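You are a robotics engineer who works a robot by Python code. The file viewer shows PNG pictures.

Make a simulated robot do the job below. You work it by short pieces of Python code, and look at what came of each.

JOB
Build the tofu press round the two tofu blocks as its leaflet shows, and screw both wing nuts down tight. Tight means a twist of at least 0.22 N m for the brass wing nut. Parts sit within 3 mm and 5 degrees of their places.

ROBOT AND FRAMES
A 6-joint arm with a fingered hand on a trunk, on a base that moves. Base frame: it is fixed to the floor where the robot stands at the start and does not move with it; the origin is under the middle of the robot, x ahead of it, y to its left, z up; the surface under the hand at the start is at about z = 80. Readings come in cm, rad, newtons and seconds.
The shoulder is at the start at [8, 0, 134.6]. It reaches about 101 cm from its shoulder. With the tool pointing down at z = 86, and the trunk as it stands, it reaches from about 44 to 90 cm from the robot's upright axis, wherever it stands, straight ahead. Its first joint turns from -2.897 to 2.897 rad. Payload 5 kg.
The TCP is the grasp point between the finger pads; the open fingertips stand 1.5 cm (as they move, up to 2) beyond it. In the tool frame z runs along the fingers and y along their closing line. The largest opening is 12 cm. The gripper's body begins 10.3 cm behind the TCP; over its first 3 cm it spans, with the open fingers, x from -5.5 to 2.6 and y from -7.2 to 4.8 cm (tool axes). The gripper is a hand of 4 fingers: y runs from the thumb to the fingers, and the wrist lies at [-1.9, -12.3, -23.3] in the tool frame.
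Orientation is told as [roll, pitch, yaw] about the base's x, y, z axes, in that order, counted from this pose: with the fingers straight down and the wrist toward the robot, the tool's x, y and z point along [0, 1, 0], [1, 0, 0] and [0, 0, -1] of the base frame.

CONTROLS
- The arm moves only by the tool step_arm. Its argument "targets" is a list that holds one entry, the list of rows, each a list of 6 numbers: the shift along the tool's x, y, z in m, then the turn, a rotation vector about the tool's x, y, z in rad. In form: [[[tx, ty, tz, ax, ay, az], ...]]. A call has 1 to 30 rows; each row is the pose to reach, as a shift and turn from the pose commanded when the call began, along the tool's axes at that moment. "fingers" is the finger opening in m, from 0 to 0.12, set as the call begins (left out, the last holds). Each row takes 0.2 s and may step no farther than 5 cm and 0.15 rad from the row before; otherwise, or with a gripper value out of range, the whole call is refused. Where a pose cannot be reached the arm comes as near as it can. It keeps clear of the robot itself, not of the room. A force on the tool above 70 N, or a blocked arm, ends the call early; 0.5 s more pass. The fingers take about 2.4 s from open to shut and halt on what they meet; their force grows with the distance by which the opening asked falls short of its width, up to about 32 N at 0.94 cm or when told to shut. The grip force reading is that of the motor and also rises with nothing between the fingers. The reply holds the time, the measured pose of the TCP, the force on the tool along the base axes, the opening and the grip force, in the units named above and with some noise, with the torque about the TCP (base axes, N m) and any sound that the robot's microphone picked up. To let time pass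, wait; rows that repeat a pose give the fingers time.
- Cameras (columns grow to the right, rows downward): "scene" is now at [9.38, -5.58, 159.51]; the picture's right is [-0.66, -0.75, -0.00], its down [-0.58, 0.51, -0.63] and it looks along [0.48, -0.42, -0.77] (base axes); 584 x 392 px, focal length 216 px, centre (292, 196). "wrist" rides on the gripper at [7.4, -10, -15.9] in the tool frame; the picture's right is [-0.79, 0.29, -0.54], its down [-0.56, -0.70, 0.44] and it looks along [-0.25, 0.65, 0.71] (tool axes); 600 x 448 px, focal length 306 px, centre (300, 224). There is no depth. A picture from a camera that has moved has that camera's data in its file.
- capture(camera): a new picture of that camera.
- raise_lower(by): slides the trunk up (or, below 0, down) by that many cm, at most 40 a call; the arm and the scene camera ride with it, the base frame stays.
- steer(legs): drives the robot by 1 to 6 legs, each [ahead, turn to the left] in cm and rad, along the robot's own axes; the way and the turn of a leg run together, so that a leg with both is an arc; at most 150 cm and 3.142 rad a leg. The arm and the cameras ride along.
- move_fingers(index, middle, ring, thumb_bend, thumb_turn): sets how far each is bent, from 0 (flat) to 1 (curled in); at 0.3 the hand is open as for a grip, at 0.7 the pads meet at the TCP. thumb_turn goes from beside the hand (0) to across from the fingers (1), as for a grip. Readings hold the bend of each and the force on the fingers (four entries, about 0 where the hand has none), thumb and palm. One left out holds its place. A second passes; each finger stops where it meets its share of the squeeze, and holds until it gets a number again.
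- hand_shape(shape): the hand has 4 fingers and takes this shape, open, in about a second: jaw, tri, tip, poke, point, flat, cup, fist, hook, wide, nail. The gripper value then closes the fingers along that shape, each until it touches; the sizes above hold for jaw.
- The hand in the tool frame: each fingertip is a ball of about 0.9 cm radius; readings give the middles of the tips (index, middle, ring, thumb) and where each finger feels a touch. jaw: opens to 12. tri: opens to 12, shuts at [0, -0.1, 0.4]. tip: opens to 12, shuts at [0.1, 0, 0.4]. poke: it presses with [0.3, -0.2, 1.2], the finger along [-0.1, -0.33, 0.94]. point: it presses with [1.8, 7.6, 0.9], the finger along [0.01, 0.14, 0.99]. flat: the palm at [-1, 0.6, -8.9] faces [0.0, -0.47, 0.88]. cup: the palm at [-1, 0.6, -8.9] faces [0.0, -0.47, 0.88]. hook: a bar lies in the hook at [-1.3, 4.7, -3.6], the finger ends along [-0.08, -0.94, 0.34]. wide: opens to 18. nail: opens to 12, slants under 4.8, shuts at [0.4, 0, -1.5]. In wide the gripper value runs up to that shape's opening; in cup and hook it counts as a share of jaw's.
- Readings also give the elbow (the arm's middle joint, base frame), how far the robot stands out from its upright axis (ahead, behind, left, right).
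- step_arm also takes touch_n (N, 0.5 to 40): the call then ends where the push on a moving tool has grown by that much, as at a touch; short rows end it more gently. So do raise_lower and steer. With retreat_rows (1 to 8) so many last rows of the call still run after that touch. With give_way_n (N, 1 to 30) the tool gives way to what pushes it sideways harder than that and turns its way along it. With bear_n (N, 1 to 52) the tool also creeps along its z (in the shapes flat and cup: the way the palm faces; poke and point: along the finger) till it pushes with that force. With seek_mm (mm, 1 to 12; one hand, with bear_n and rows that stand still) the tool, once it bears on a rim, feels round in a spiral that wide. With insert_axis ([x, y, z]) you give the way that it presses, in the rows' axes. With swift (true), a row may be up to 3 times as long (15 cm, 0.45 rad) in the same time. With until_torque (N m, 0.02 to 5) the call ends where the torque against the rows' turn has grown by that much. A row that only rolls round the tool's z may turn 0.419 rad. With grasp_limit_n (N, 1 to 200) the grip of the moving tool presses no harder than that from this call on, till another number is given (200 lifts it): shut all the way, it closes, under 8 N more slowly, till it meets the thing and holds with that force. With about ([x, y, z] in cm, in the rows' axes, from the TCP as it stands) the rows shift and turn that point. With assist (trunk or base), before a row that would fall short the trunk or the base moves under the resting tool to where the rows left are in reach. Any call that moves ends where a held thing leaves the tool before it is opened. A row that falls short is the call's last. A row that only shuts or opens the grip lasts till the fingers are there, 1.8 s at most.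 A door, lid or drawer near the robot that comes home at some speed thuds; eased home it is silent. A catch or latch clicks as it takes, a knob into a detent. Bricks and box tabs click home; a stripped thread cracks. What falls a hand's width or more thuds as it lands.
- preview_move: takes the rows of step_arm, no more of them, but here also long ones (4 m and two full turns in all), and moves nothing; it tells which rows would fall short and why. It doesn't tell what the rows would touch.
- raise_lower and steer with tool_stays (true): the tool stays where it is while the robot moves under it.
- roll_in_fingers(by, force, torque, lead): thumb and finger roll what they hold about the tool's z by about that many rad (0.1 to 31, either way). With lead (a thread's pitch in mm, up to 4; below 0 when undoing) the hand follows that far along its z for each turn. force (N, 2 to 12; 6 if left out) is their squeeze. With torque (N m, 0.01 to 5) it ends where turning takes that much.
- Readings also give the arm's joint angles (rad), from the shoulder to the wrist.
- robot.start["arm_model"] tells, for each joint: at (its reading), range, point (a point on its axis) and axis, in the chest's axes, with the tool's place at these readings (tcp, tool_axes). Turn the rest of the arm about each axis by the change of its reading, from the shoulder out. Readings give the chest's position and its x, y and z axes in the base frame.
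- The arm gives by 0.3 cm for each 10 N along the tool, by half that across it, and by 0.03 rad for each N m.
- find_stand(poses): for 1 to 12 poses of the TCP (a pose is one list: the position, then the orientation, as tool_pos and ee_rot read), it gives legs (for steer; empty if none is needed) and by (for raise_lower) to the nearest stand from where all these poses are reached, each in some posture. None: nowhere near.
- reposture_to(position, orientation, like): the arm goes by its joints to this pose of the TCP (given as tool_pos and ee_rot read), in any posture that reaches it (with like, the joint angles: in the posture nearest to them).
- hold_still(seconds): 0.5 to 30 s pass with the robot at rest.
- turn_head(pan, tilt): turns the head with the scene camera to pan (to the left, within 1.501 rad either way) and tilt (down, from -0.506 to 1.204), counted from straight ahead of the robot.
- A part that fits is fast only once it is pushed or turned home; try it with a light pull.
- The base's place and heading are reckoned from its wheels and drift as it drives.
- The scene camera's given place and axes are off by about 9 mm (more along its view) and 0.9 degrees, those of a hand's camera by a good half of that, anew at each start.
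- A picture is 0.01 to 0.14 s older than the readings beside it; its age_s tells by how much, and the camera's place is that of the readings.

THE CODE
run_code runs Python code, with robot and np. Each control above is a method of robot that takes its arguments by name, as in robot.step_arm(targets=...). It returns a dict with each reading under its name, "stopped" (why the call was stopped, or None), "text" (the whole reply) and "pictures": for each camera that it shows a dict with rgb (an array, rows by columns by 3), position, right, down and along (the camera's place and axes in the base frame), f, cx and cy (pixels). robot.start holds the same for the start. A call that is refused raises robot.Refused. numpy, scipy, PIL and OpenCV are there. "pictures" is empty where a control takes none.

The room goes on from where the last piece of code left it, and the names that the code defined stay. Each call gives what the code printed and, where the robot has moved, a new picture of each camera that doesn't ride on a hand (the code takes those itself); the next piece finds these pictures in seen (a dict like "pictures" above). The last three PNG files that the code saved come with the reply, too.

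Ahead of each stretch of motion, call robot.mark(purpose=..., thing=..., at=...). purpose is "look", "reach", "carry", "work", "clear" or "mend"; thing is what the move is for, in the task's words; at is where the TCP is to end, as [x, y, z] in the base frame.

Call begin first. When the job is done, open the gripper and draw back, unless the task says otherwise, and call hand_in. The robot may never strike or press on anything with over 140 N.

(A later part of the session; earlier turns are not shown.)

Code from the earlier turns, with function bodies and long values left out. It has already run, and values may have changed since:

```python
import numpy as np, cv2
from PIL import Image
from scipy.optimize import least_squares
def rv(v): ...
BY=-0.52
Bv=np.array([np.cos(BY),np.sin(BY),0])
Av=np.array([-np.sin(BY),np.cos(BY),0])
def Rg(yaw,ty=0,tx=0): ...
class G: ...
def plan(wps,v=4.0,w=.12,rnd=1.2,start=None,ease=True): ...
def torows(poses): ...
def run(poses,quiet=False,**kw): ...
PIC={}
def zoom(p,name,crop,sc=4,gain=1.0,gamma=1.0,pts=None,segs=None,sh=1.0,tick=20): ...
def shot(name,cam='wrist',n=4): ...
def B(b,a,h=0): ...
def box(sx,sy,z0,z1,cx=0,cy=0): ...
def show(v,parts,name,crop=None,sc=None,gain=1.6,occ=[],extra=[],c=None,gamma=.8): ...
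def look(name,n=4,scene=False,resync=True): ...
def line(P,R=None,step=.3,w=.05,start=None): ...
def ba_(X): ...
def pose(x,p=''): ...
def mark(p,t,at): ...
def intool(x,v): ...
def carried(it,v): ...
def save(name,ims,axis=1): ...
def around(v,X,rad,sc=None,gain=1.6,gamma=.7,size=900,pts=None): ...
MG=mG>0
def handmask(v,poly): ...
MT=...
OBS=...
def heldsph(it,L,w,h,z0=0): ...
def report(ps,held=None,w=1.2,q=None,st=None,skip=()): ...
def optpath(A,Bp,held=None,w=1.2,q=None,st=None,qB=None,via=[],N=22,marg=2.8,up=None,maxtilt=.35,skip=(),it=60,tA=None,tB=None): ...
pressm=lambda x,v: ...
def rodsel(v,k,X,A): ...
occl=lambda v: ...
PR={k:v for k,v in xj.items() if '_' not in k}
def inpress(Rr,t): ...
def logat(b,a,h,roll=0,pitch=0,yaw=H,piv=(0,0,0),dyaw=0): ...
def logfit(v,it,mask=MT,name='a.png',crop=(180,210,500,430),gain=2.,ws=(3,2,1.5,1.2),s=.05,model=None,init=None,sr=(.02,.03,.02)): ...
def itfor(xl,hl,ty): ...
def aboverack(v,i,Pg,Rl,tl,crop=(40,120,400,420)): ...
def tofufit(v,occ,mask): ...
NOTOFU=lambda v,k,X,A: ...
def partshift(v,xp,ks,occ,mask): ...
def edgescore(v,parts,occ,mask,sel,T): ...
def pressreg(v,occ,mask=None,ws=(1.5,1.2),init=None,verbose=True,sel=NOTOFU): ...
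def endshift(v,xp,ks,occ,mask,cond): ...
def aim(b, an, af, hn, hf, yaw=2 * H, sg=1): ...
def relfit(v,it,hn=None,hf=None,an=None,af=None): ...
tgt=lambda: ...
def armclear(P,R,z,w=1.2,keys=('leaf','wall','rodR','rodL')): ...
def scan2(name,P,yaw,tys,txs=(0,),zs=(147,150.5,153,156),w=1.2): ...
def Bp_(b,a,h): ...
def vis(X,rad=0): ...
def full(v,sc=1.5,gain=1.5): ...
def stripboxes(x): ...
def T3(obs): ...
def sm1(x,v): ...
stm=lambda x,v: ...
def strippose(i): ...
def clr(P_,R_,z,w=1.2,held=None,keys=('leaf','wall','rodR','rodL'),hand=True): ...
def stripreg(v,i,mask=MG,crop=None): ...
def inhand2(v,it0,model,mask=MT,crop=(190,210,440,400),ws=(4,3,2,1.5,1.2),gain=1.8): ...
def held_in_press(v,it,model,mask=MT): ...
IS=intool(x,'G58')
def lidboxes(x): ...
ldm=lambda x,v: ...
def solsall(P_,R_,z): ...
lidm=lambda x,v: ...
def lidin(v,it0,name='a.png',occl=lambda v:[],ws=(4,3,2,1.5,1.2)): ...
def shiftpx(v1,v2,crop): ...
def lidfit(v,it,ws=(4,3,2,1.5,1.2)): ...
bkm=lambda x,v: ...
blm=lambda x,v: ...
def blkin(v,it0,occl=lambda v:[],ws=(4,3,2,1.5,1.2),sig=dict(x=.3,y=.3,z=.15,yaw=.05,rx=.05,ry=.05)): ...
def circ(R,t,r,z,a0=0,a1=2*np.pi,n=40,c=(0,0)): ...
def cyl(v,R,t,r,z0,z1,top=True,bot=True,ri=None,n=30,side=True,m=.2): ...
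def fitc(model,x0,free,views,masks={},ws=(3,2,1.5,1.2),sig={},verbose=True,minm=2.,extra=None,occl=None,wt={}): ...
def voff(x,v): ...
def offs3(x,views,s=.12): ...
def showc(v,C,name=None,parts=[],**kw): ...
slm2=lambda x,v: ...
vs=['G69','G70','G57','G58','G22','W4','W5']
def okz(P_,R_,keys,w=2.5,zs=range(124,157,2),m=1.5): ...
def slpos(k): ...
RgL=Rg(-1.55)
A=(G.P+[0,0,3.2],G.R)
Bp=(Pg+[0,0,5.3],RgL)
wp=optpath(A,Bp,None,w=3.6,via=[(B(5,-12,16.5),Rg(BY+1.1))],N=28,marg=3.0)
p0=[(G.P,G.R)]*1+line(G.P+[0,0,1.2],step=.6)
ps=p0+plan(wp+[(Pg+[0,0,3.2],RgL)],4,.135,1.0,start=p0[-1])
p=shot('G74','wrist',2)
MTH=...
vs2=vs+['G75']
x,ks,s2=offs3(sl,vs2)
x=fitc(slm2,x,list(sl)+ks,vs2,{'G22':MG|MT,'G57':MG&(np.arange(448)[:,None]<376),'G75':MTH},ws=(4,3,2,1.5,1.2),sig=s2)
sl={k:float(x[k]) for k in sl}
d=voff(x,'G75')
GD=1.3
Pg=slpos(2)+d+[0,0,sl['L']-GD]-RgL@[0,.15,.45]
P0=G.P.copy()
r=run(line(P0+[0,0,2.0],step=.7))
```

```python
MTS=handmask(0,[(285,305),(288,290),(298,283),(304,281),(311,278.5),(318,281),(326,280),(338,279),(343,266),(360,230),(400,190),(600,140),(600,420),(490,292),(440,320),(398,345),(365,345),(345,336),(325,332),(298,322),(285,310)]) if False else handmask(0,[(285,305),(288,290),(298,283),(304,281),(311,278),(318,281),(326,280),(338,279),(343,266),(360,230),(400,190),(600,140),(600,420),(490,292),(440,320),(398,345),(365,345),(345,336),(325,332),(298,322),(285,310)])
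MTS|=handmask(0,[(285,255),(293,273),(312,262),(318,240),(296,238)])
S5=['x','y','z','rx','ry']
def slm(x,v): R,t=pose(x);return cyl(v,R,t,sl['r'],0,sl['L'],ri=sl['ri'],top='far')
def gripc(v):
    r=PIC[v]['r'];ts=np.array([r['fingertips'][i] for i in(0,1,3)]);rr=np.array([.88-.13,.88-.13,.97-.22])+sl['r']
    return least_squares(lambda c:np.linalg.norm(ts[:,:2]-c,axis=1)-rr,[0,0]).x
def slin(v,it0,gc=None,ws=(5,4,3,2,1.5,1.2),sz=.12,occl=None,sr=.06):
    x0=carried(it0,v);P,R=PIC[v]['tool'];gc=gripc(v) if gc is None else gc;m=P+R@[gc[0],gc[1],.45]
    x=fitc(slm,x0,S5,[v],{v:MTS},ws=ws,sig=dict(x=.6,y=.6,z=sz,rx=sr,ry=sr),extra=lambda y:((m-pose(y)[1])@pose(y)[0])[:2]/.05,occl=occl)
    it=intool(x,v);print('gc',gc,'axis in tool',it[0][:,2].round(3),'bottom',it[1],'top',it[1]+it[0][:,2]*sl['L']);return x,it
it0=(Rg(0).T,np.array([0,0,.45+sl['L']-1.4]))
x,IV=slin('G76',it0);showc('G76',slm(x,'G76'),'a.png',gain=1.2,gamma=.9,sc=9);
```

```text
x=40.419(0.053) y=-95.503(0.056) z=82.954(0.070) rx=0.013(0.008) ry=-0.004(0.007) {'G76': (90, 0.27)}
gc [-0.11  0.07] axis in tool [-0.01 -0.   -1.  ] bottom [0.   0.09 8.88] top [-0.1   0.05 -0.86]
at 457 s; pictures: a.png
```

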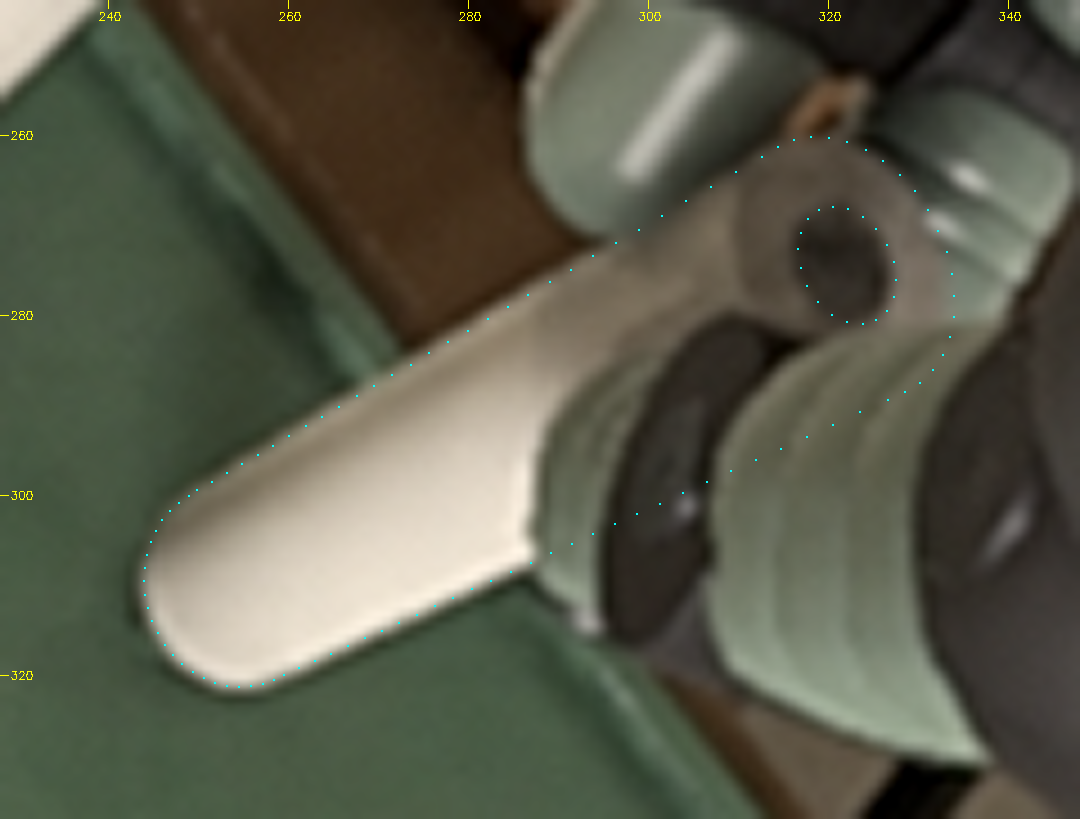

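```python
del OBS['sl2'];G.reg=pose(PR)
def toolat(it,X,yaw):   # part's origin at X, part's z up, hand yaw given
    ax=it[0][:,2];R_=Rg(yaw);w=np.cross(R_@ax,[0,0,1]);R_=rv(w)@R_;return X-R_@it[1],R_
def Bq(b,a,h): return G.reg[1]+G.reg[0]@np.array([b,a,h])
held=heldsph(IV,1.9,1.9,9.74);YW=-1.0;RA=PR['ra']
Pt,Rt=toolat(IV,Bq(0,RA,14.9),YW);P2,R2=toolat(IV,Bq(0,RA,16.5),YW)
wp=optpath((G.P,G.R),(P2,R2),held,w=1.5,up=IV[0][:,2],via=[toolat(IV,Bq(-2,-14,17.5),-1.2)],N=28,marg=2.8,maxtilt=.1)
ps=plan(wp[1:],3.8,.12,1.0);ps+=line(Pt,Rt,step=.8,start=ps[-1])
print(report(ps,held,w=1.5));print(np.round([ba_(p[0]) for p in ps],1).tolist())
print(robot.preview_move(targets=[torows(ps[-28:]+[(Pt-[0,0,15],Rt)])])['text'][:100])
```

```text
opt cost 37.6 pen 0.01
rows 27 mdq 0.11 q4min 0.98 |q6|max 1.92 {'desk': '1.4(row0,held)', 'rodR': '2.8(row17,held)', 'rodL': '0.6(row26,held)', 'sl1': '2.1(row0,hand6)'} qend [-1.46  0.72  0.    1.23 -0.63 -1.74  1.15]
True
[[15.6, -69.5, 9.3], [15.2, -66.9, 10.1], [14.6, -63.4, 11.1], [14.0, -59.9, 12.2], [13.3, -56.4, 13.2], [12.6, -52.9, 14.3], [11.8, -49.5, 15.4], [11.0, -46.0, 16.5], [10.1, -42.5, 17.5], [9.2, -39.0, 18.6], [8.4, -35.5, 19.6], [7.5, -32.0, 20.6], [6.6, -28.4, 21.5], [5.8, -24.9, 22.4], [5.1, -21.3, 23.1], [4.4, -17.7, 23.8], [3.7, -14.0, 24.3], [3.1, -10.3, 24.8], [2.6, -6.7, 25.0], [2.1, -2.9, 25.2], [1.6, 0.8, 25.3], [1.1, 4.6, 25.3], [0.6, 8.2, 25.3], [0.2, 11.0, 25.3], [0.0, 11.9, 25.3], [0.0, 11.9, 24.5], [0.0, 11.9, 23.7]]
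every row is in reach
fingertips at the last pose, as now bent (base frame): [[76.6, -19.2, 90.6], [
at 457 s; pictures: scene
```

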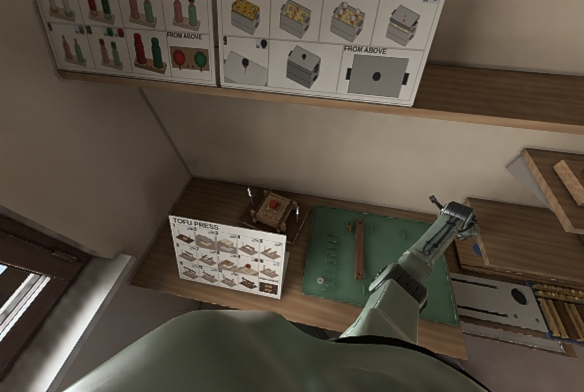

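```python
mark('carry','first sleeve',B(0,RA,8.9))
r=run(ps)
look('G77');x0=carried(IV,'G77')
slbox=lambda x:[(*pose(x),[box(2.2,2.2,0,9.8)])]
xp=pressreg('G77',slbox(x0),MG|MT)
x,IV2=slin('G77',IV,gc=np.array([-.08,.06]),ws=(3,2,1.5,1.2),sz=.05)
print('bottom in press',inpress(*pose(x))[1],'axis',inpress(*pose(x))[0][:,2])
show('G77',pressm(xp,'G77'),'a.png',extra=[slm(x,'G77')[:,:3]],crop=(130,230,400,448),gain=1.8,occ=slbox(x));Image.fromarray(full('G77',2)).save('b.png')
```

```text
t 462.6 pos [75.04, -18.78, 106.12] rot [-0.012, 0.001, -1.007] F [0.6, -0.2, 0.3] M [0.0, -0.01, -0.03] w 0.83 ff [4.7, 5.9, 0.0, 0.1, 7.5, 0.1] q [-1.461, 0.726, 0.0, 1.203, -0.635, -1.731, 1.168] z 149.16
  >> touch: [[0.68, 0.56, 0.37], [-0.59, 0.75, 0.47], -, [0.09, -0.74, 0.33]]
G77 cam [ 74.97 -18.75 106.28] [-0.0122, 0.0042, -1.0027] read [75.03, -18.78, 106.14] [-0.012, 0.003, -1.004] w 0.83 tips [[1.17, 0.99, 0.37], [-1.08, 1.21, 0.5], [-3.32, -0.48, -7.79], [0.06, -1.52, 0.3]] ff [4.8, 5.9, 0.1, 0.0, 7.5, 0.0] meanF [0.42, -0.15, -0.45] M [0.03, -0.01, 0.0]
G77_x=-0.087(0.038) G77_y=0.013(0.054) G77_z=-0.011(0.060) G77_i=-0.001(0.002) G77_j=0.001(0.002) G77_k=0.000(0.001) {'G77': (1828, 0.34)}
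x=75.061(0.039) y=-18.640(0.069) z=97.376(0.042) rx=0.023(0.008) ry=0.012(0.008) {'G77': (89, 0.25)}
gc [-0.08  0.06] axis in tool [-0.04  0.01 -1.  ] bottom [ 0.25 -0.01  8.9 ] top [-0.1   0.07 -0.84]
bottom in press [ 0.28 12.47 14.65] axis [ 0.   -0.03  1.  ]
at 463 s; pictures: scene, a.png, b.png
```

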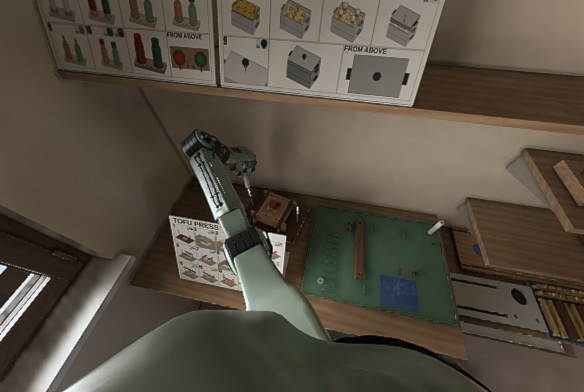

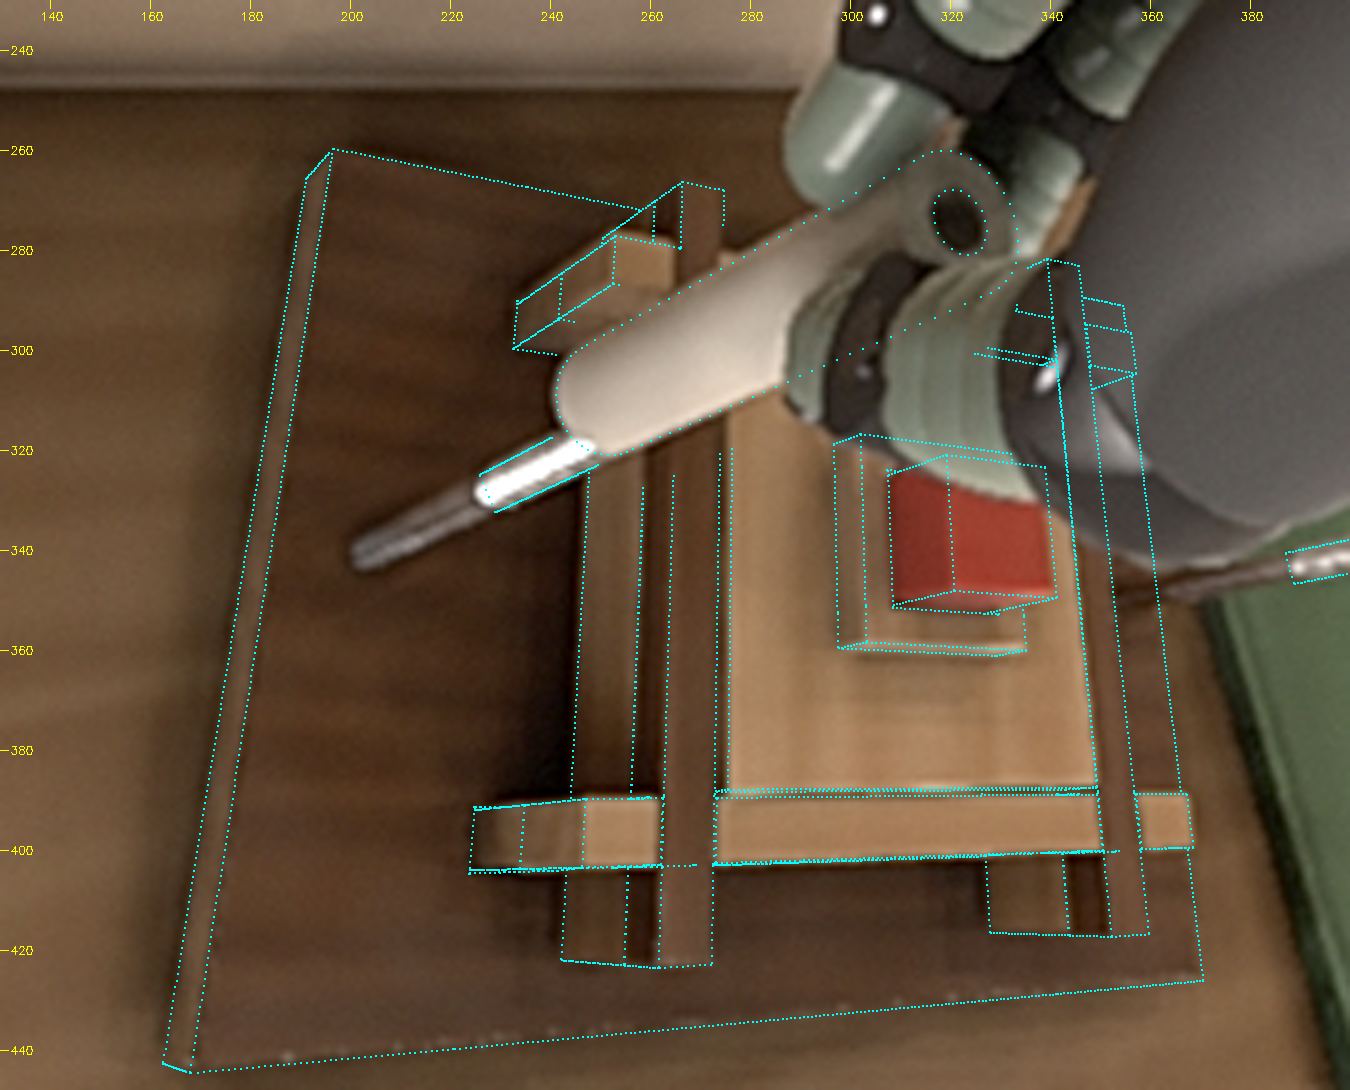

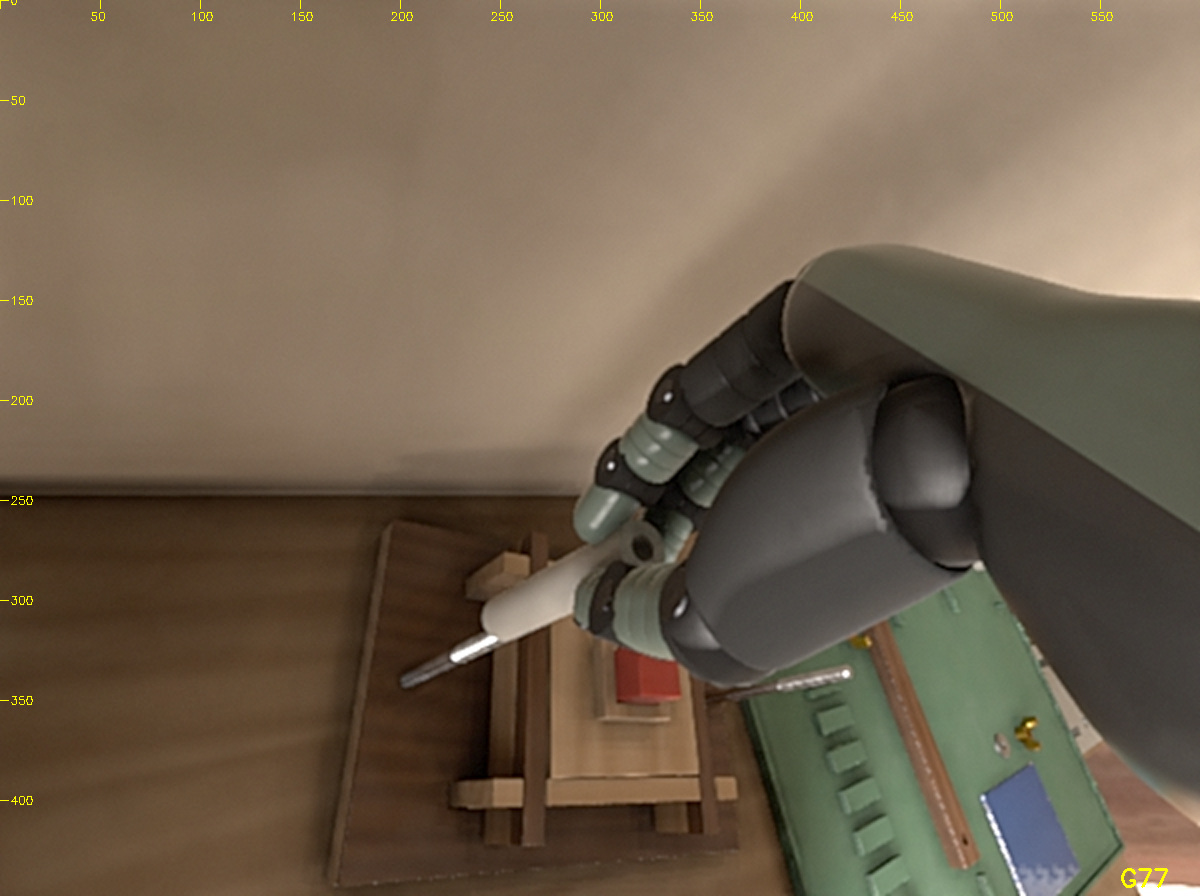

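```python
def slcheck(v,it,a0,crop=(190,250,340,360)):
    x0=carried(it,v);xp=pressreg(v,slbox(x0),MG|MT,verbose=True)
    x,i2=slin(v,it,gc=GC,ws=(3,2,1.5,1.2),sz=.03)
    Rr,t=inpress(*pose(x));print('bottom rel. rod',t-[0,a0,0],'axis',Rr[:,2]*10)
    show(v,pressm(xp,v),'a.png',extra=[slm(x,v)[:,:3]],crop=crop,gain=1.6,occ=slbox(x));return x,i2
GC=np.array([-.08,.06])
P1,R1=toolat(IV2,Bq(0,RA,14.25),YW)
r=run(line(P1,R1,step=.25,w=.012),touch_n=2.5)
look('G78',scene=True);x,IV3=slcheck('G78',IV2,RA)
Image.fromarray(around('G78s',Bq(0,RA,14),8,sc=12,gain=1.8)).save('b.png')
```

```text
t 464.0 pos [74.65, -19.0, 105.82] rot [-0.036, -0.012, -1.004] F [-1.2, 0.3, -0.3] M [0.01, 0.01, 0.0] w 0.83 ff [4.8, 5.7, 0.0, 0.1, 7.4, 0.0] q [-1.466, 0.721, 0.0, 1.196, -0.656, -1.735, 1.162] z 149.15
  >> touch: [[0.7, 0.58, 0.43], [-0.58, 0.76, 0.47], -, [0.12, -0.79, 0.3]]
G78 cam [ 74.67 -19.1  105.77] [-0.0337, -0.009, -1.0034] read [74.66, -18.97, 105.84] [-0.033, -0.01, -1.003] w 0.82 tips [[1.17, 0.99, 0.37], [-1.08, 1.21, 0.5], [-3.32, -0.48, -7.79], [0.05, -1.55, 0.32]] ff [4.5, 5.6, 0.0, 0.1, 7.2, 0.0] meanF [0.16, 0.15, 0.05] M [0.0, 0.0, 0.01]
G78_x=0.017(0.036) G78_y=-0.037(0.052) G78_z=-0.101(0.057) G78_i=-0.001(0.002) G78_j=0.001(0.002) G78_k=-0.001(0.001) {'G78': (2003, 0.35)}
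x=74.684(0.041) y=-19.195(0.071) z=96.862(0.028) rx=0.005(0.008) ry=-0.002(0.008) {'G78': (92, 0.26)}
gc [-0.08  0.06] axis in tool [-0.04  0.01 -1.  ] bottom [0.27 0.01 8.9 ] top [-0.11  0.07 -0.83]
bottom rel. rod [ 0.17 -0.04 14.23] axis [-0.04 -0.05 10.  ]
at 464 s; pictures: scene, a.png, b.png
```

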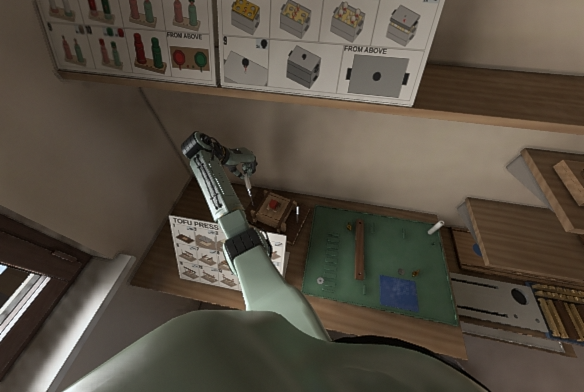

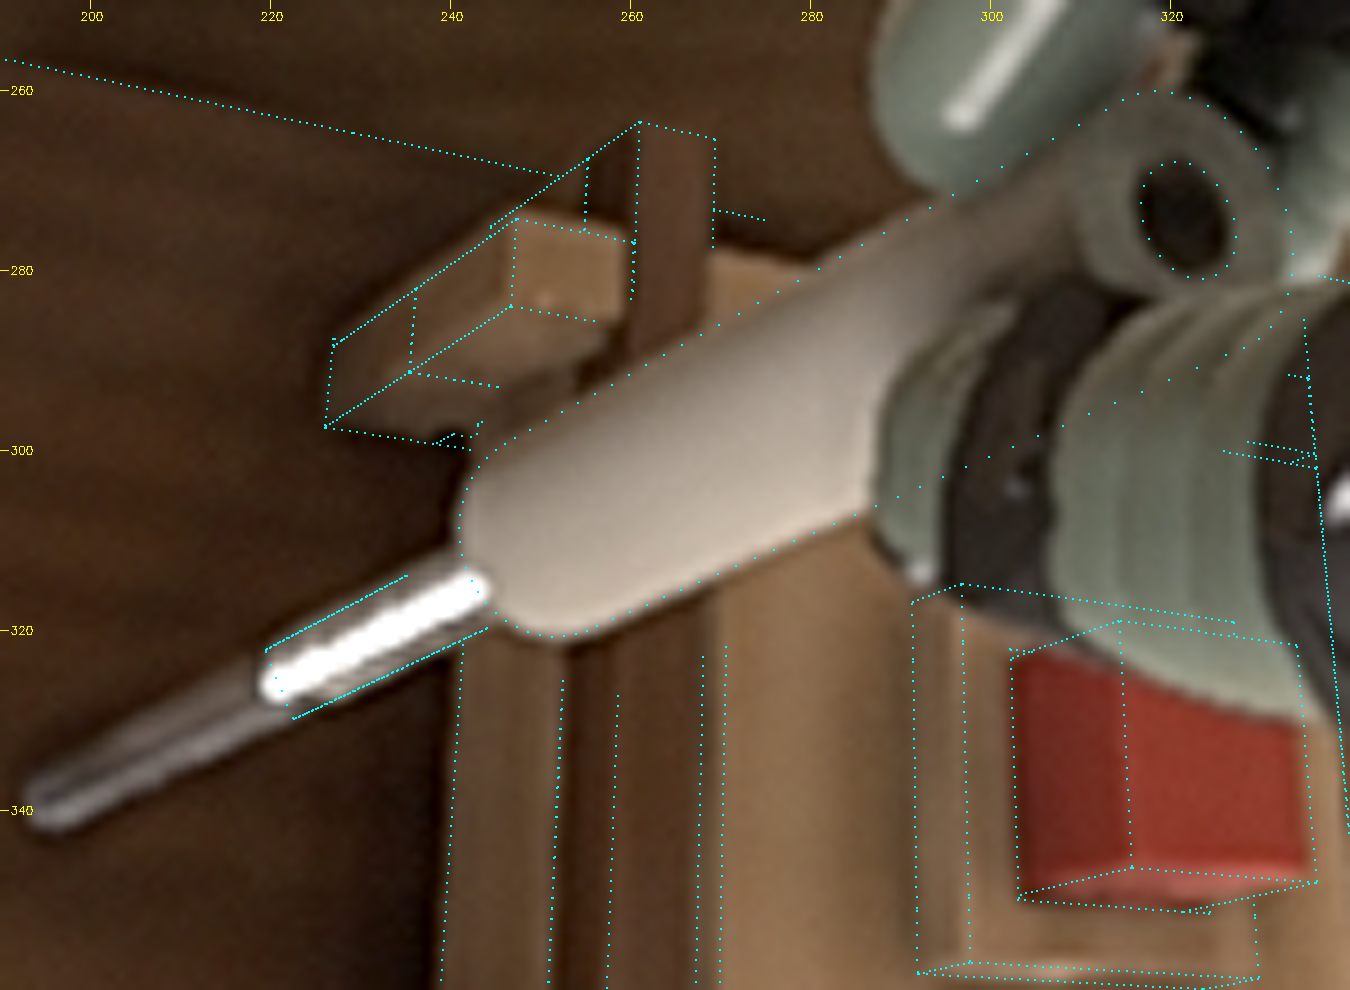

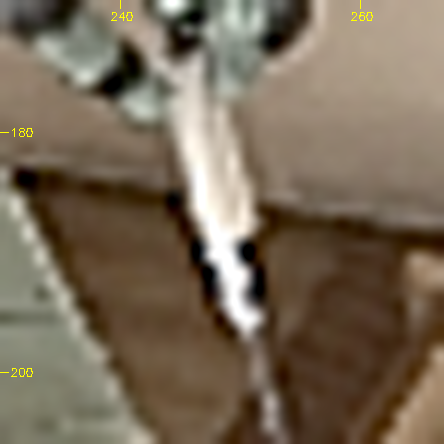

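```python
P1,R1=toolat(IV3,Bq(0.01,RA,14.05),YW);P2,R2=toolat(IV3,Bq(0.01,RA,12.6),YW)
ps=line(P1,R1,step=.12)+line(P2,R2,step=.12,start=(P1,R1))
r=run(ps,touch_n=1.8)
look('G79');x,IV4=slcheck('G79',IV3,RA)
```

```text
t 465.9 pos [74.59, -18.84, 105.55] rot [-0.04, -0.006, -0.996] F [0.1, -0.7, 0.8] M [0.02, 0.01, 0.02] w 0.57 ff [4.1, 4.1, 0.0, 0.0, 7.1, 0.1] q [-1.466, 0.724, 0.0, 1.185, -0.649, -1.733, 1.157] z 149.15
  >> touch: [[0.69, 0.59, 0.53], [-0.68, 0.66, 0.52], -, [0.1, -0.79, 0.44]]
  >> stopped in row 5: the force on the tool changed by as much as was asked; the commanded pose now lies on the row's line, as far along as the tool got
G79 cam [ 74.58 -18.81 105.66] [-0.0394, -0.0039, -0.9951] read [74.59, -18.85, 105.55] [-0.04, -0.006, -0.996] w 0.57 tips [[1.24, 1.08, 0.52], [-1.33, 1.15, 0.49], [-3.32, -0.48, -7.79], [0.11, -1.47, 0.47]] ff [4.2, 4.2, 0.0, 0.1, 7.2, 0.1] meanF [-0.32, 0.03, 0.92] M [0.01, 0.0, -0.02]
G79_x=-0.040(0.039) G79_y=0.028(0.053) G79_z=-0.030(0.057) G79_i=-0.002(0.002) G79_j=0.000(0.002) G79_k=-0.001(0.001) {'G79': (1910, 0.36)}
x=74.270(0.052) y=-19.090(0.091) z=96.754(0.029) rx=-0.037(0.011) ry=-0.000(0.009) {'G79': (84, 0.37)}
gc [-0.08  0.06] axis in tool [-0.  0. -1.] bottom [-0.06  0.03  8.91] top [-0.08  0.06 -0.83]
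bottom rel. rod [-0.15 -0.21 14.05] axis [0.15 0.33 9.99]
at 466 s; pictures: scene, a.png
```

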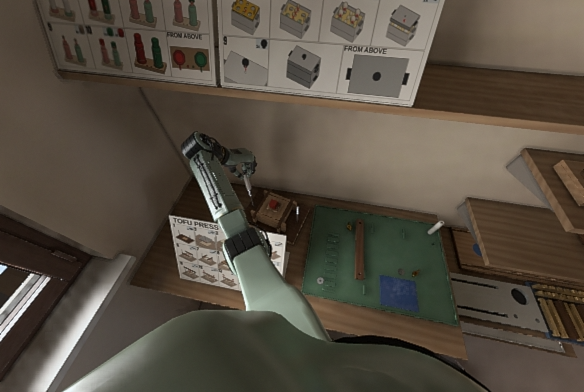

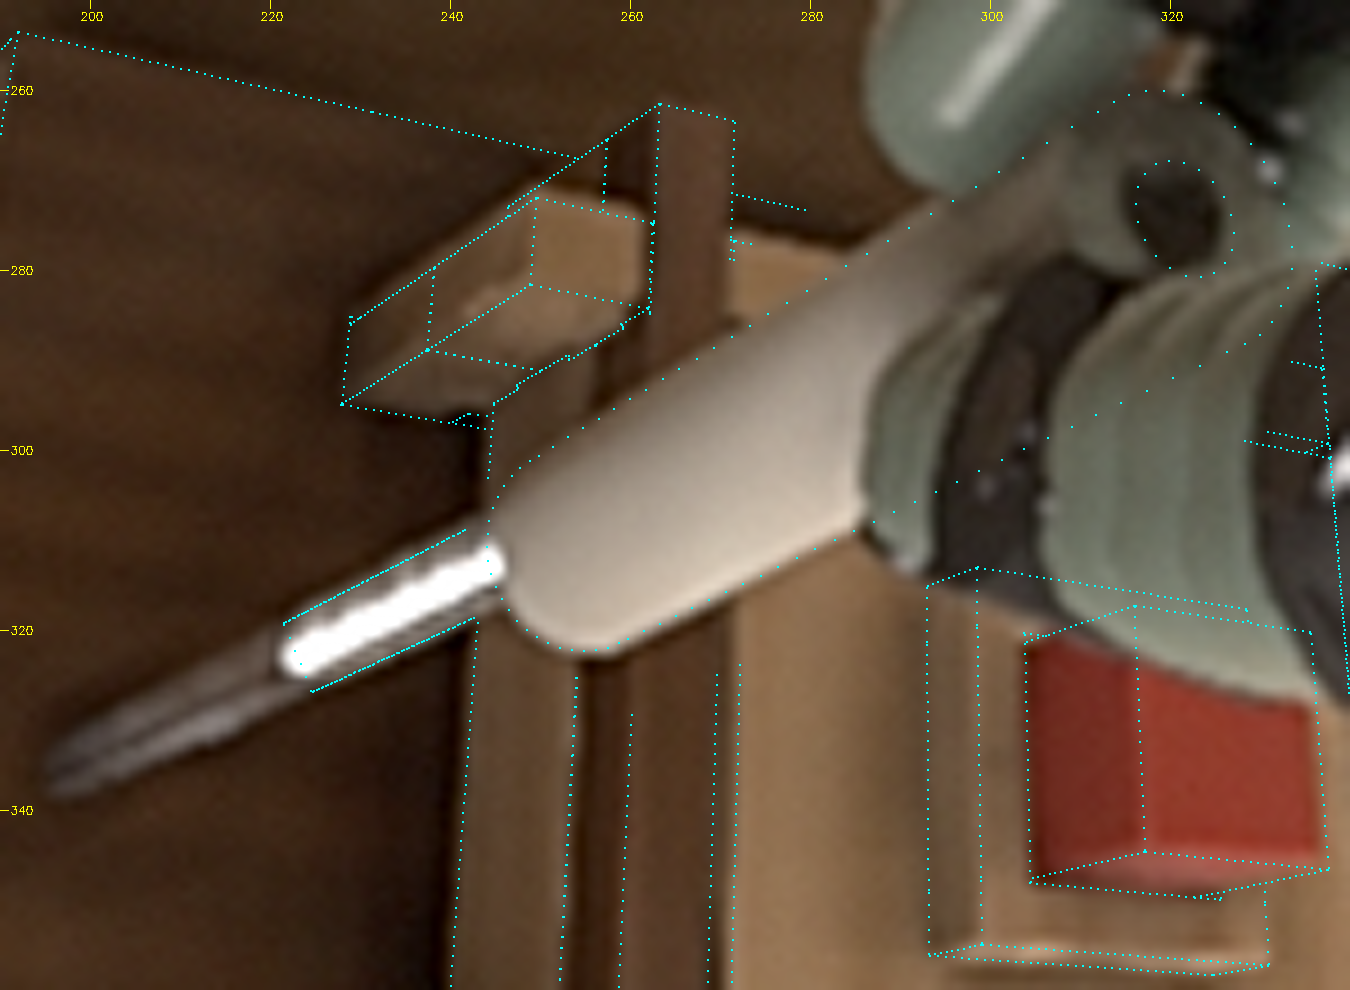

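```python
keep=G.reg
REG={}
for v,occ in (('G53',stm(carried(IS,'G53'),0)*0),('G55',[]),('G56',[]),('G59',[]),('G62',[]),('G45',[]),('G1',[]),('G77',slbox(carried(IV2,'G77')))):
    try: pressreg(v,occ,MG|MT,verbose=False);REG[v]=G.reg
    except Exception as e: print(v,e)
G.reg=keep
def rodm(side):
    def m(x,v):
        Rb,tb=REG[v];t=tb+Rb@[x['b'],side*x['a'],0]
        return np.vstack([cyl(v,Rb,t,x['r'],8.0,x['h']-.3,top=False,bot=False),circ(Rb,t,x['rt'],x['h'],n=24)])
    return m
for side,vs in ((-1,['G53','G55','G56','G1','G77']),(1,['G59','G62','G45'])):
    x=fitc(rodm(side),dict(b=0,a=11.83,r=.4,rt=.36,h=13.85),['b','a','r','rt','h'],vs,ws=(2.5,2,1.5,1.2),sig=dict(b=.1,a=.1,r=.05,rt=.05,h=.3),minm=1.2)
    save('a.png' if side<0 else 'b.png',[showc(v,rodm(side)(x,v)[-40:],sc=9,gain=1.5) for v in vs[:3]])
```

```text
b=0.040(0.035) a=11.825(0.018) r=0.400(0.007) rt=0.384(0.019) h=13.782(0.036) {'G53': (72, 0.24), 'G55': (74, 0.16), 'G56': (75, 0.22), 'G1': (68, 0.43), 'G77': (63, 0.25)}
b=-0.021(0.021) a=11.797(0.027) r=0.390(0.016) rt=0.340(0.030) h=13.878(0.033) {'G59': (81, 0.36), 'G62': (78, 0.18), 'G45': (72, 0.27)}
at 466 s; pictures: b.png
```

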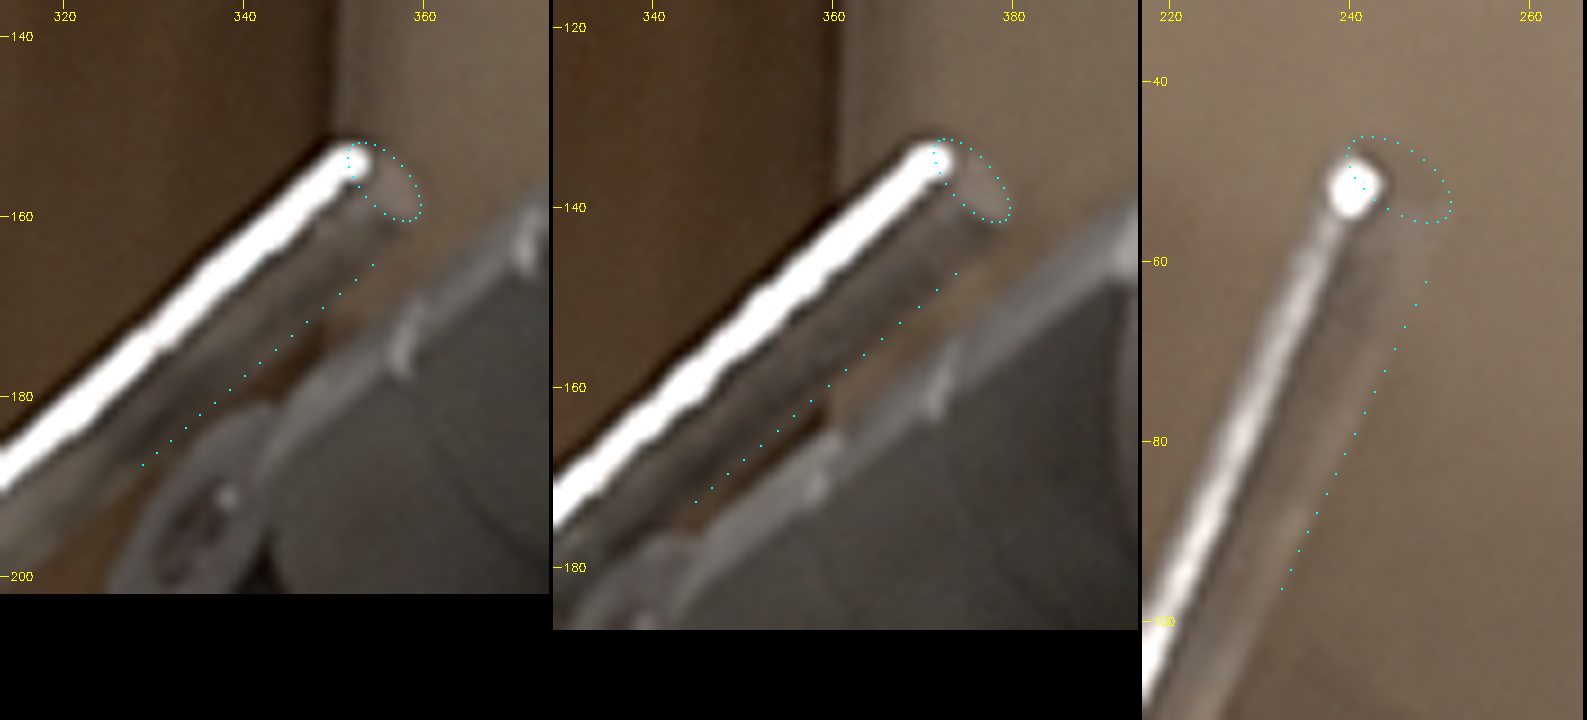

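```python
RODL=np.array([-.02,11.80]);RODR=np.array([.03,-11.825])
def deeper(it,dz=.2):   # push the estimate along the camera ray
    c=np.array([7.4,-10,-15.9]);u=it[1]-c;return (it[0],it[1]+u/u[2]*dz)
IVb=deeper(IV4,.18)
P1,R1=toolat(IVb,Bq(*RODL,14.1),YW)
ps=[(G.P+[0,0,.2],G.R)];ps+=line(P1,R1,step=.15,w=.012,start=ps[-1])
r=run(ps)
look('G80');x,IV5=slcheck('G80',IV4,RA)
def footoff(v,it,rod):
    P,R=PIC[v]['tool'];i2=deeper(it,.18);t=inpress(R,P+R@i2[1])[1];print('foot rel. rod (bias corrected)',t-[*rod,0]);return i2
IVb=footoff('G80',IV5,RODL)
```

```text
t 467.8 pos [74.38, -18.86, 105.81] rot [-0.001, -0.004, -1.004] F [-0.3, 0.3, -0.8] M [0.01, -0.02, 0.0] w 0.67 ff [4.7, 4.8, 0.1, 0.0, 7.1, 0.0] q [-1.464, 0.7, 0.0, 1.236, -0.642, -1.728, 1.171] z 149.16
  >> touch: [[0.68, 0.69, 0.54], [-0.72, 0.72, 0.52], -, [0.14, -0.74, 0.44]]
G80 cam [ 74.44 -18.82 105.82] [-0.0008, -0.0024, -1.0039] read [74.39, -18.87, 105.81] [-0.001, -0.004, -1.004] w 0.67 tips [[1.11, 1.06, 0.49], [-1.33, 1.15, 0.49], [-3.32, -0.48, -7.79], [0.13, -1.53, 0.45]] ff [4.8, 4.8, 0.1, 0.0, 7.1, 0.0] meanF [-0.02, 0.01, 0.08] M [0.04, -0.01, 0.02]
G80_x=-0.097(0.038) G80_y=0.089(0.054) G80_z=-0.100(0.058) G80_i=-0.002(0.002) G80_j=0.000(0.002) G80_k=-0.000(0.001) {'G80': (1913, 0.38)}
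x=74.321(0.040) y=-18.854(0.067) z=96.899(0.028) rx=-0.007(0.008) ry=0.011(0.008) {'G80': (90, 0.24)}
gc [-0.08  0.06] axis in tool [ 0.01  0.01 -1.  ] bottom [-0.11 -0.06  8.92] top [-0.05  0.07 -0.82]
bottom rel. rod [-0.16 -0.01 14.26] axis [ 0.13  0.   10.  ]
foot rel. rod (bias corrected) [-0.09 -0.06 14.08]
at 468 s; pictures: scene, a.png
```

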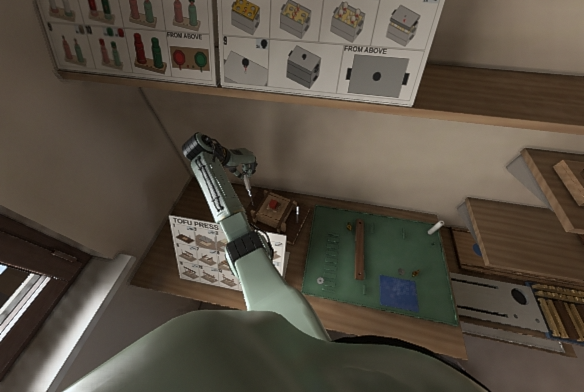

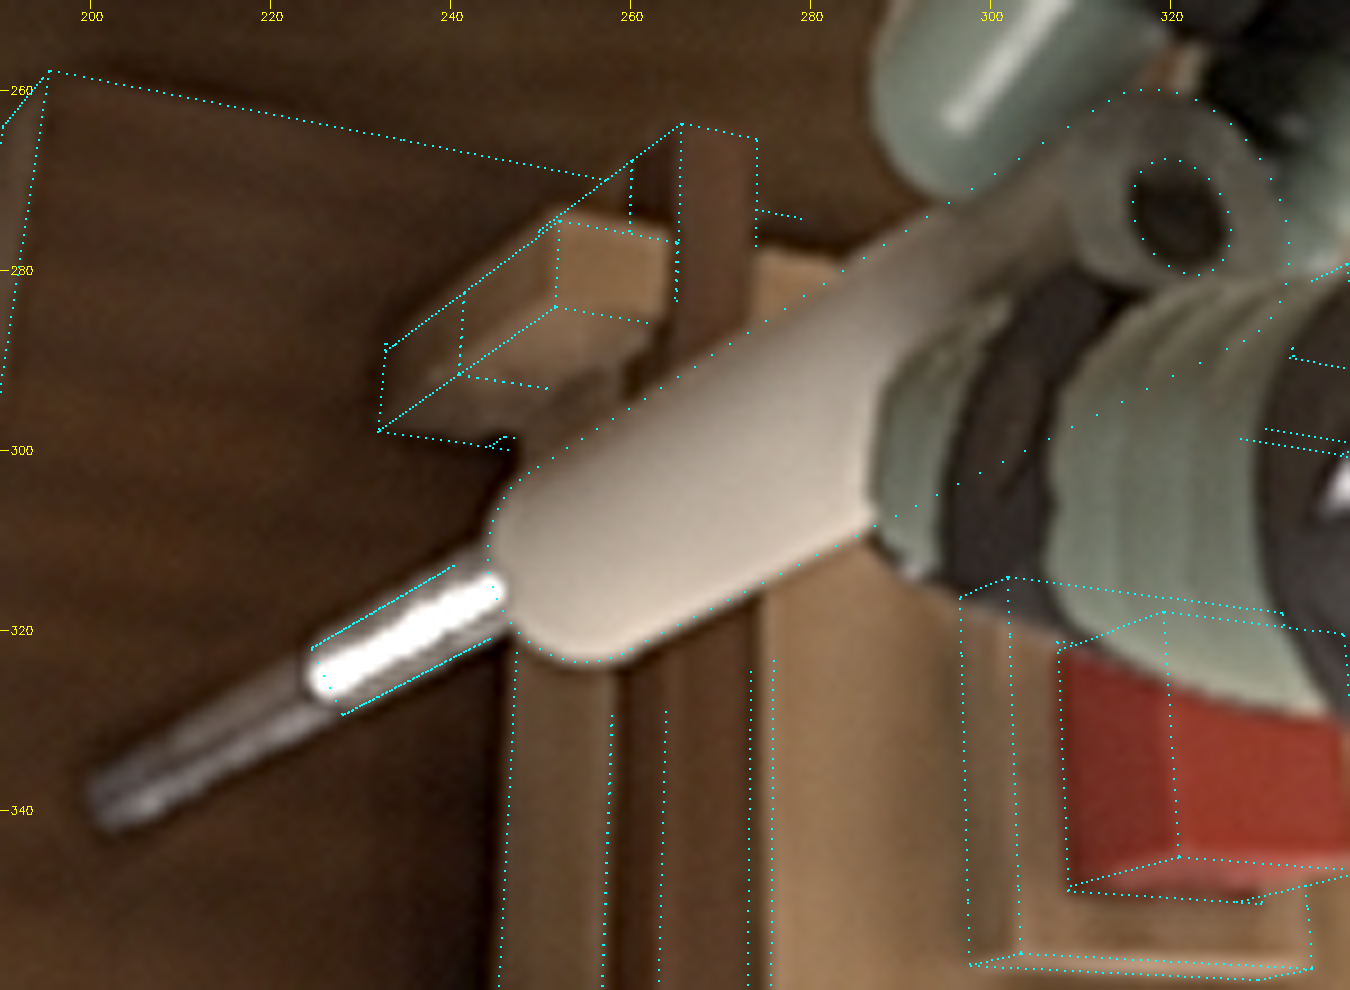

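```python
P0=G.P.copy();dl=.08*Bv+.05*Av
ps=[(P0+dl-[0,0,.04],G.R)];ps+=line(P0+dl-[0,0,1.4],step=.1,start=ps[-1])
r=run(ps,touch_n=1.8)
look('G81');x,IV6=slcheck('G81',IV5,RA);IVb=footoff('G81',IV6,RODL)
```

```text
t 471.6 pos [74.6, -18.85, 104.34] rot [-0.001, -0.004, -1.004] F [-0.2, 0.1, -0.6] M [-0.02, 0.01, 0.02] w 0.67 ff [4.8, 4.9, 0.0, 0.0, 7.0, 0.1] q [-1.463, 0.695, 0.0, 1.203, -0.639, -1.696, 1.194] z 149.15
  >> touch: [[0.69, 0.66, 0.51], [-0.75, 0.66, 0.54], -, [0.13, -0.82, 0.4]]
G81 cam [ 74.66 -18.94 104.36] [-0.0013, -0.0035, -1.0026] read [74.59, -18.85, 104.35] [-0.001, -0.004, -1.004] w 0.67 tips [[1.09, 0.96, 0.54], [-1.11, 1.21, 0.47], [-3.32, -0.48, -7.79], [-0.14, -1.49, 0.35]] ff [4.6, 5.4, 0.0, 0.0, 7.3, 0.0] meanF [-0.23, -0.06, -0.3] M [0.0, -0.04, -0.05]
G81_x=-0.014(0.038) G81_y=-0.017(0.051) G81_z=-0.084(0.057) G81_i=-0.002(0.002) G81_j=0.001(0.002) G81_k=0.000(0.001) {'G81': (1843, 0.36)}
x=74.509(0.039) y=-18.936(0.069) z=95.444(0.028) rx=-0.006(0.007) ry=0.018(0.008) {'G81': (89, 0.23)}
gc [-0.08  0.06] axis in tool [ 0.01  0.02 -1.  ] bottom [-0.11 -0.12  8.92] top [-0.07  0.09 -0.82]
bottom rel. rod [-0.09  0.08 12.79] axis [ 0.19 -0.04 10.  ]
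foot rel. rod (bias corrected) [-0.02  0.03 12.61]
at 472 s; pictures: scene, a.png
```

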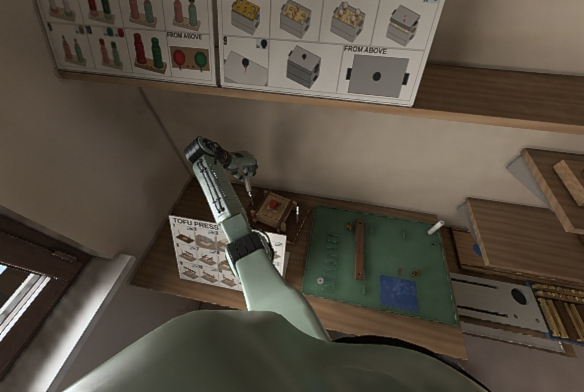

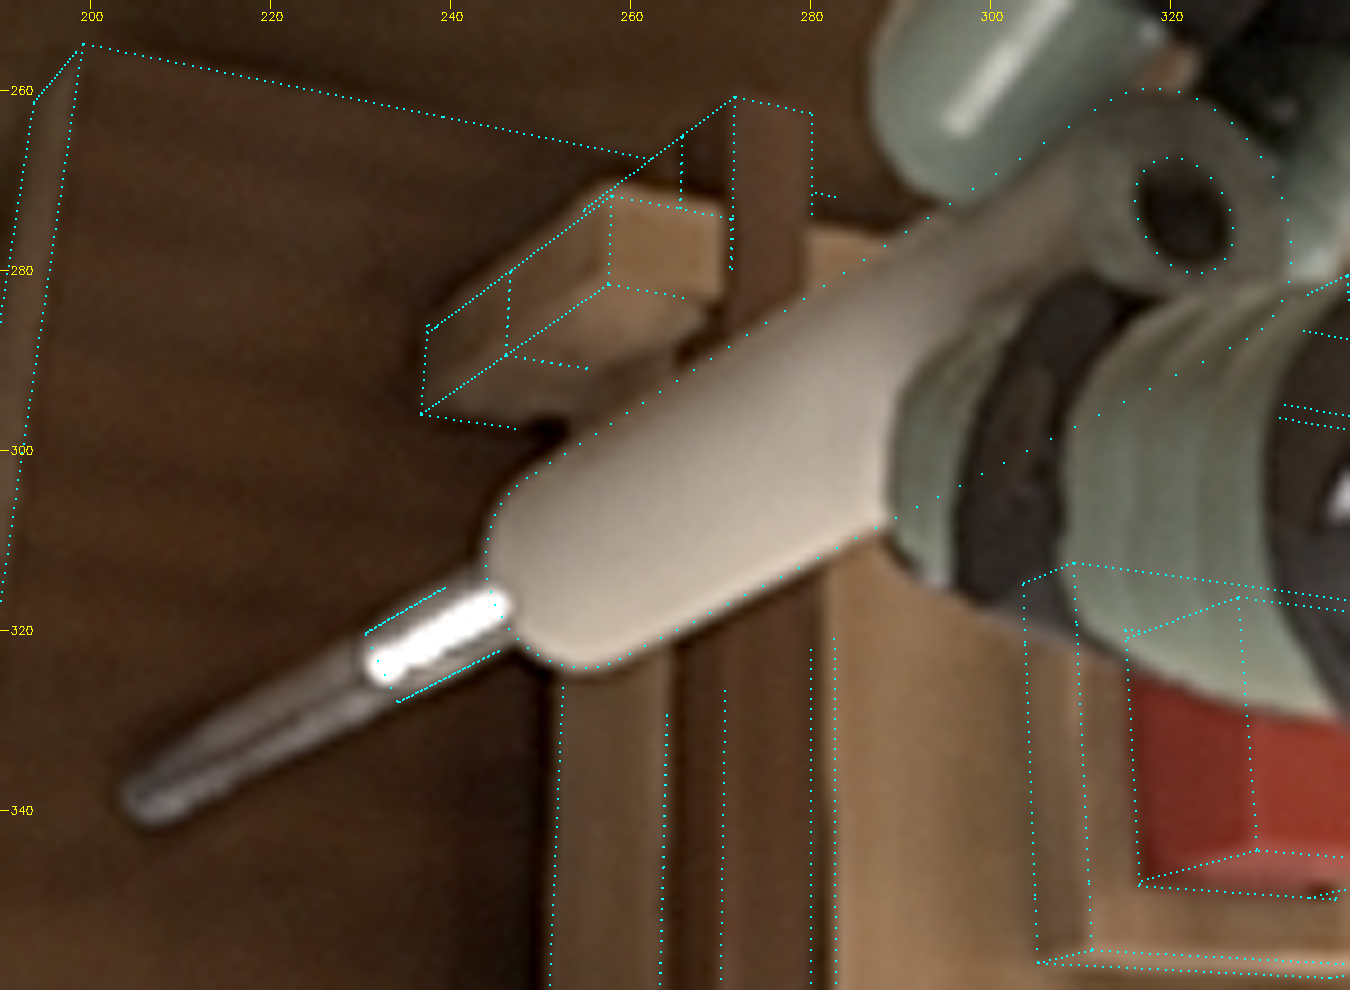

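```python
P0=G.P.copy();dl=-.13*Bv+.0*Av
ps=line(P0+dl-[0,0,1.5],step=.4);ps+=line(P0+dl-[0,0,12.0],step=.5,start=ps[-1]);ps+=line(P0+dl-[0,0,13.1],step=.16,start=ps[-1])
assert report(ps,None,w=1.5,skip=('rodL',))
r=run(ps,touch_n=3.0);print(P0-G.P)
look('G82');Image.fromarray(full('G82',2,1.8)).save('b.png')
```

```text
rows 32 mdq 0.02 q4min 0.84 |q6|max 1.69 {'leaf': '3.4(row31,arm)', 'logL': '3.2(row31,hand7)'} qend [-1.46  0.68  0.    0.84 -0.64 -1.39  1.41]
t 479.8 pos [74.41, -18.84, 91.73] rot [-0.004, -0.008, -1.003] F [-1.4, -0.9, 2.6] M [-0.01, 0.0, 0.01] w 0.68 ff [6.4, 6.5, 0.0, 0.0, 10.2, 0.0] q [-1.464, 0.679, 0.0, 0.857, -0.642, -1.408, 1.408] z 149.22
  >> touch: [[0.69, 0.66, 0.51], [-0.63, 0.72, 0.42], -, [0.12, -0.85, 0.33]]
  >> stopped in row 2: the force on the tool changed by as much as was asked; the commanded pose now lies on the row's line, as far along as the tool got
[ 0.25 -0.1  12.63]
G82 cam [ 74.55 -18.78  91.65] [-0.0005, -0.003, -1.0044] read [74.43, -18.84, 91.74] [-0.004, -0.008, -1.003] w 0.65 tips [[1.1, 1.15, 0.46], [-1.03, 1.23, 0.5], [-3.32, -0.48, -7.79], [0.11, -1.56, 0.33]] ff [6.5, 6.5, 0.0, 0.1, 8.7, 0.0] meanF [-0.45, -0.14, 1.98] M [0.0, -0.02, -0.01]
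at 480 s; pictures: scene, b.png
```

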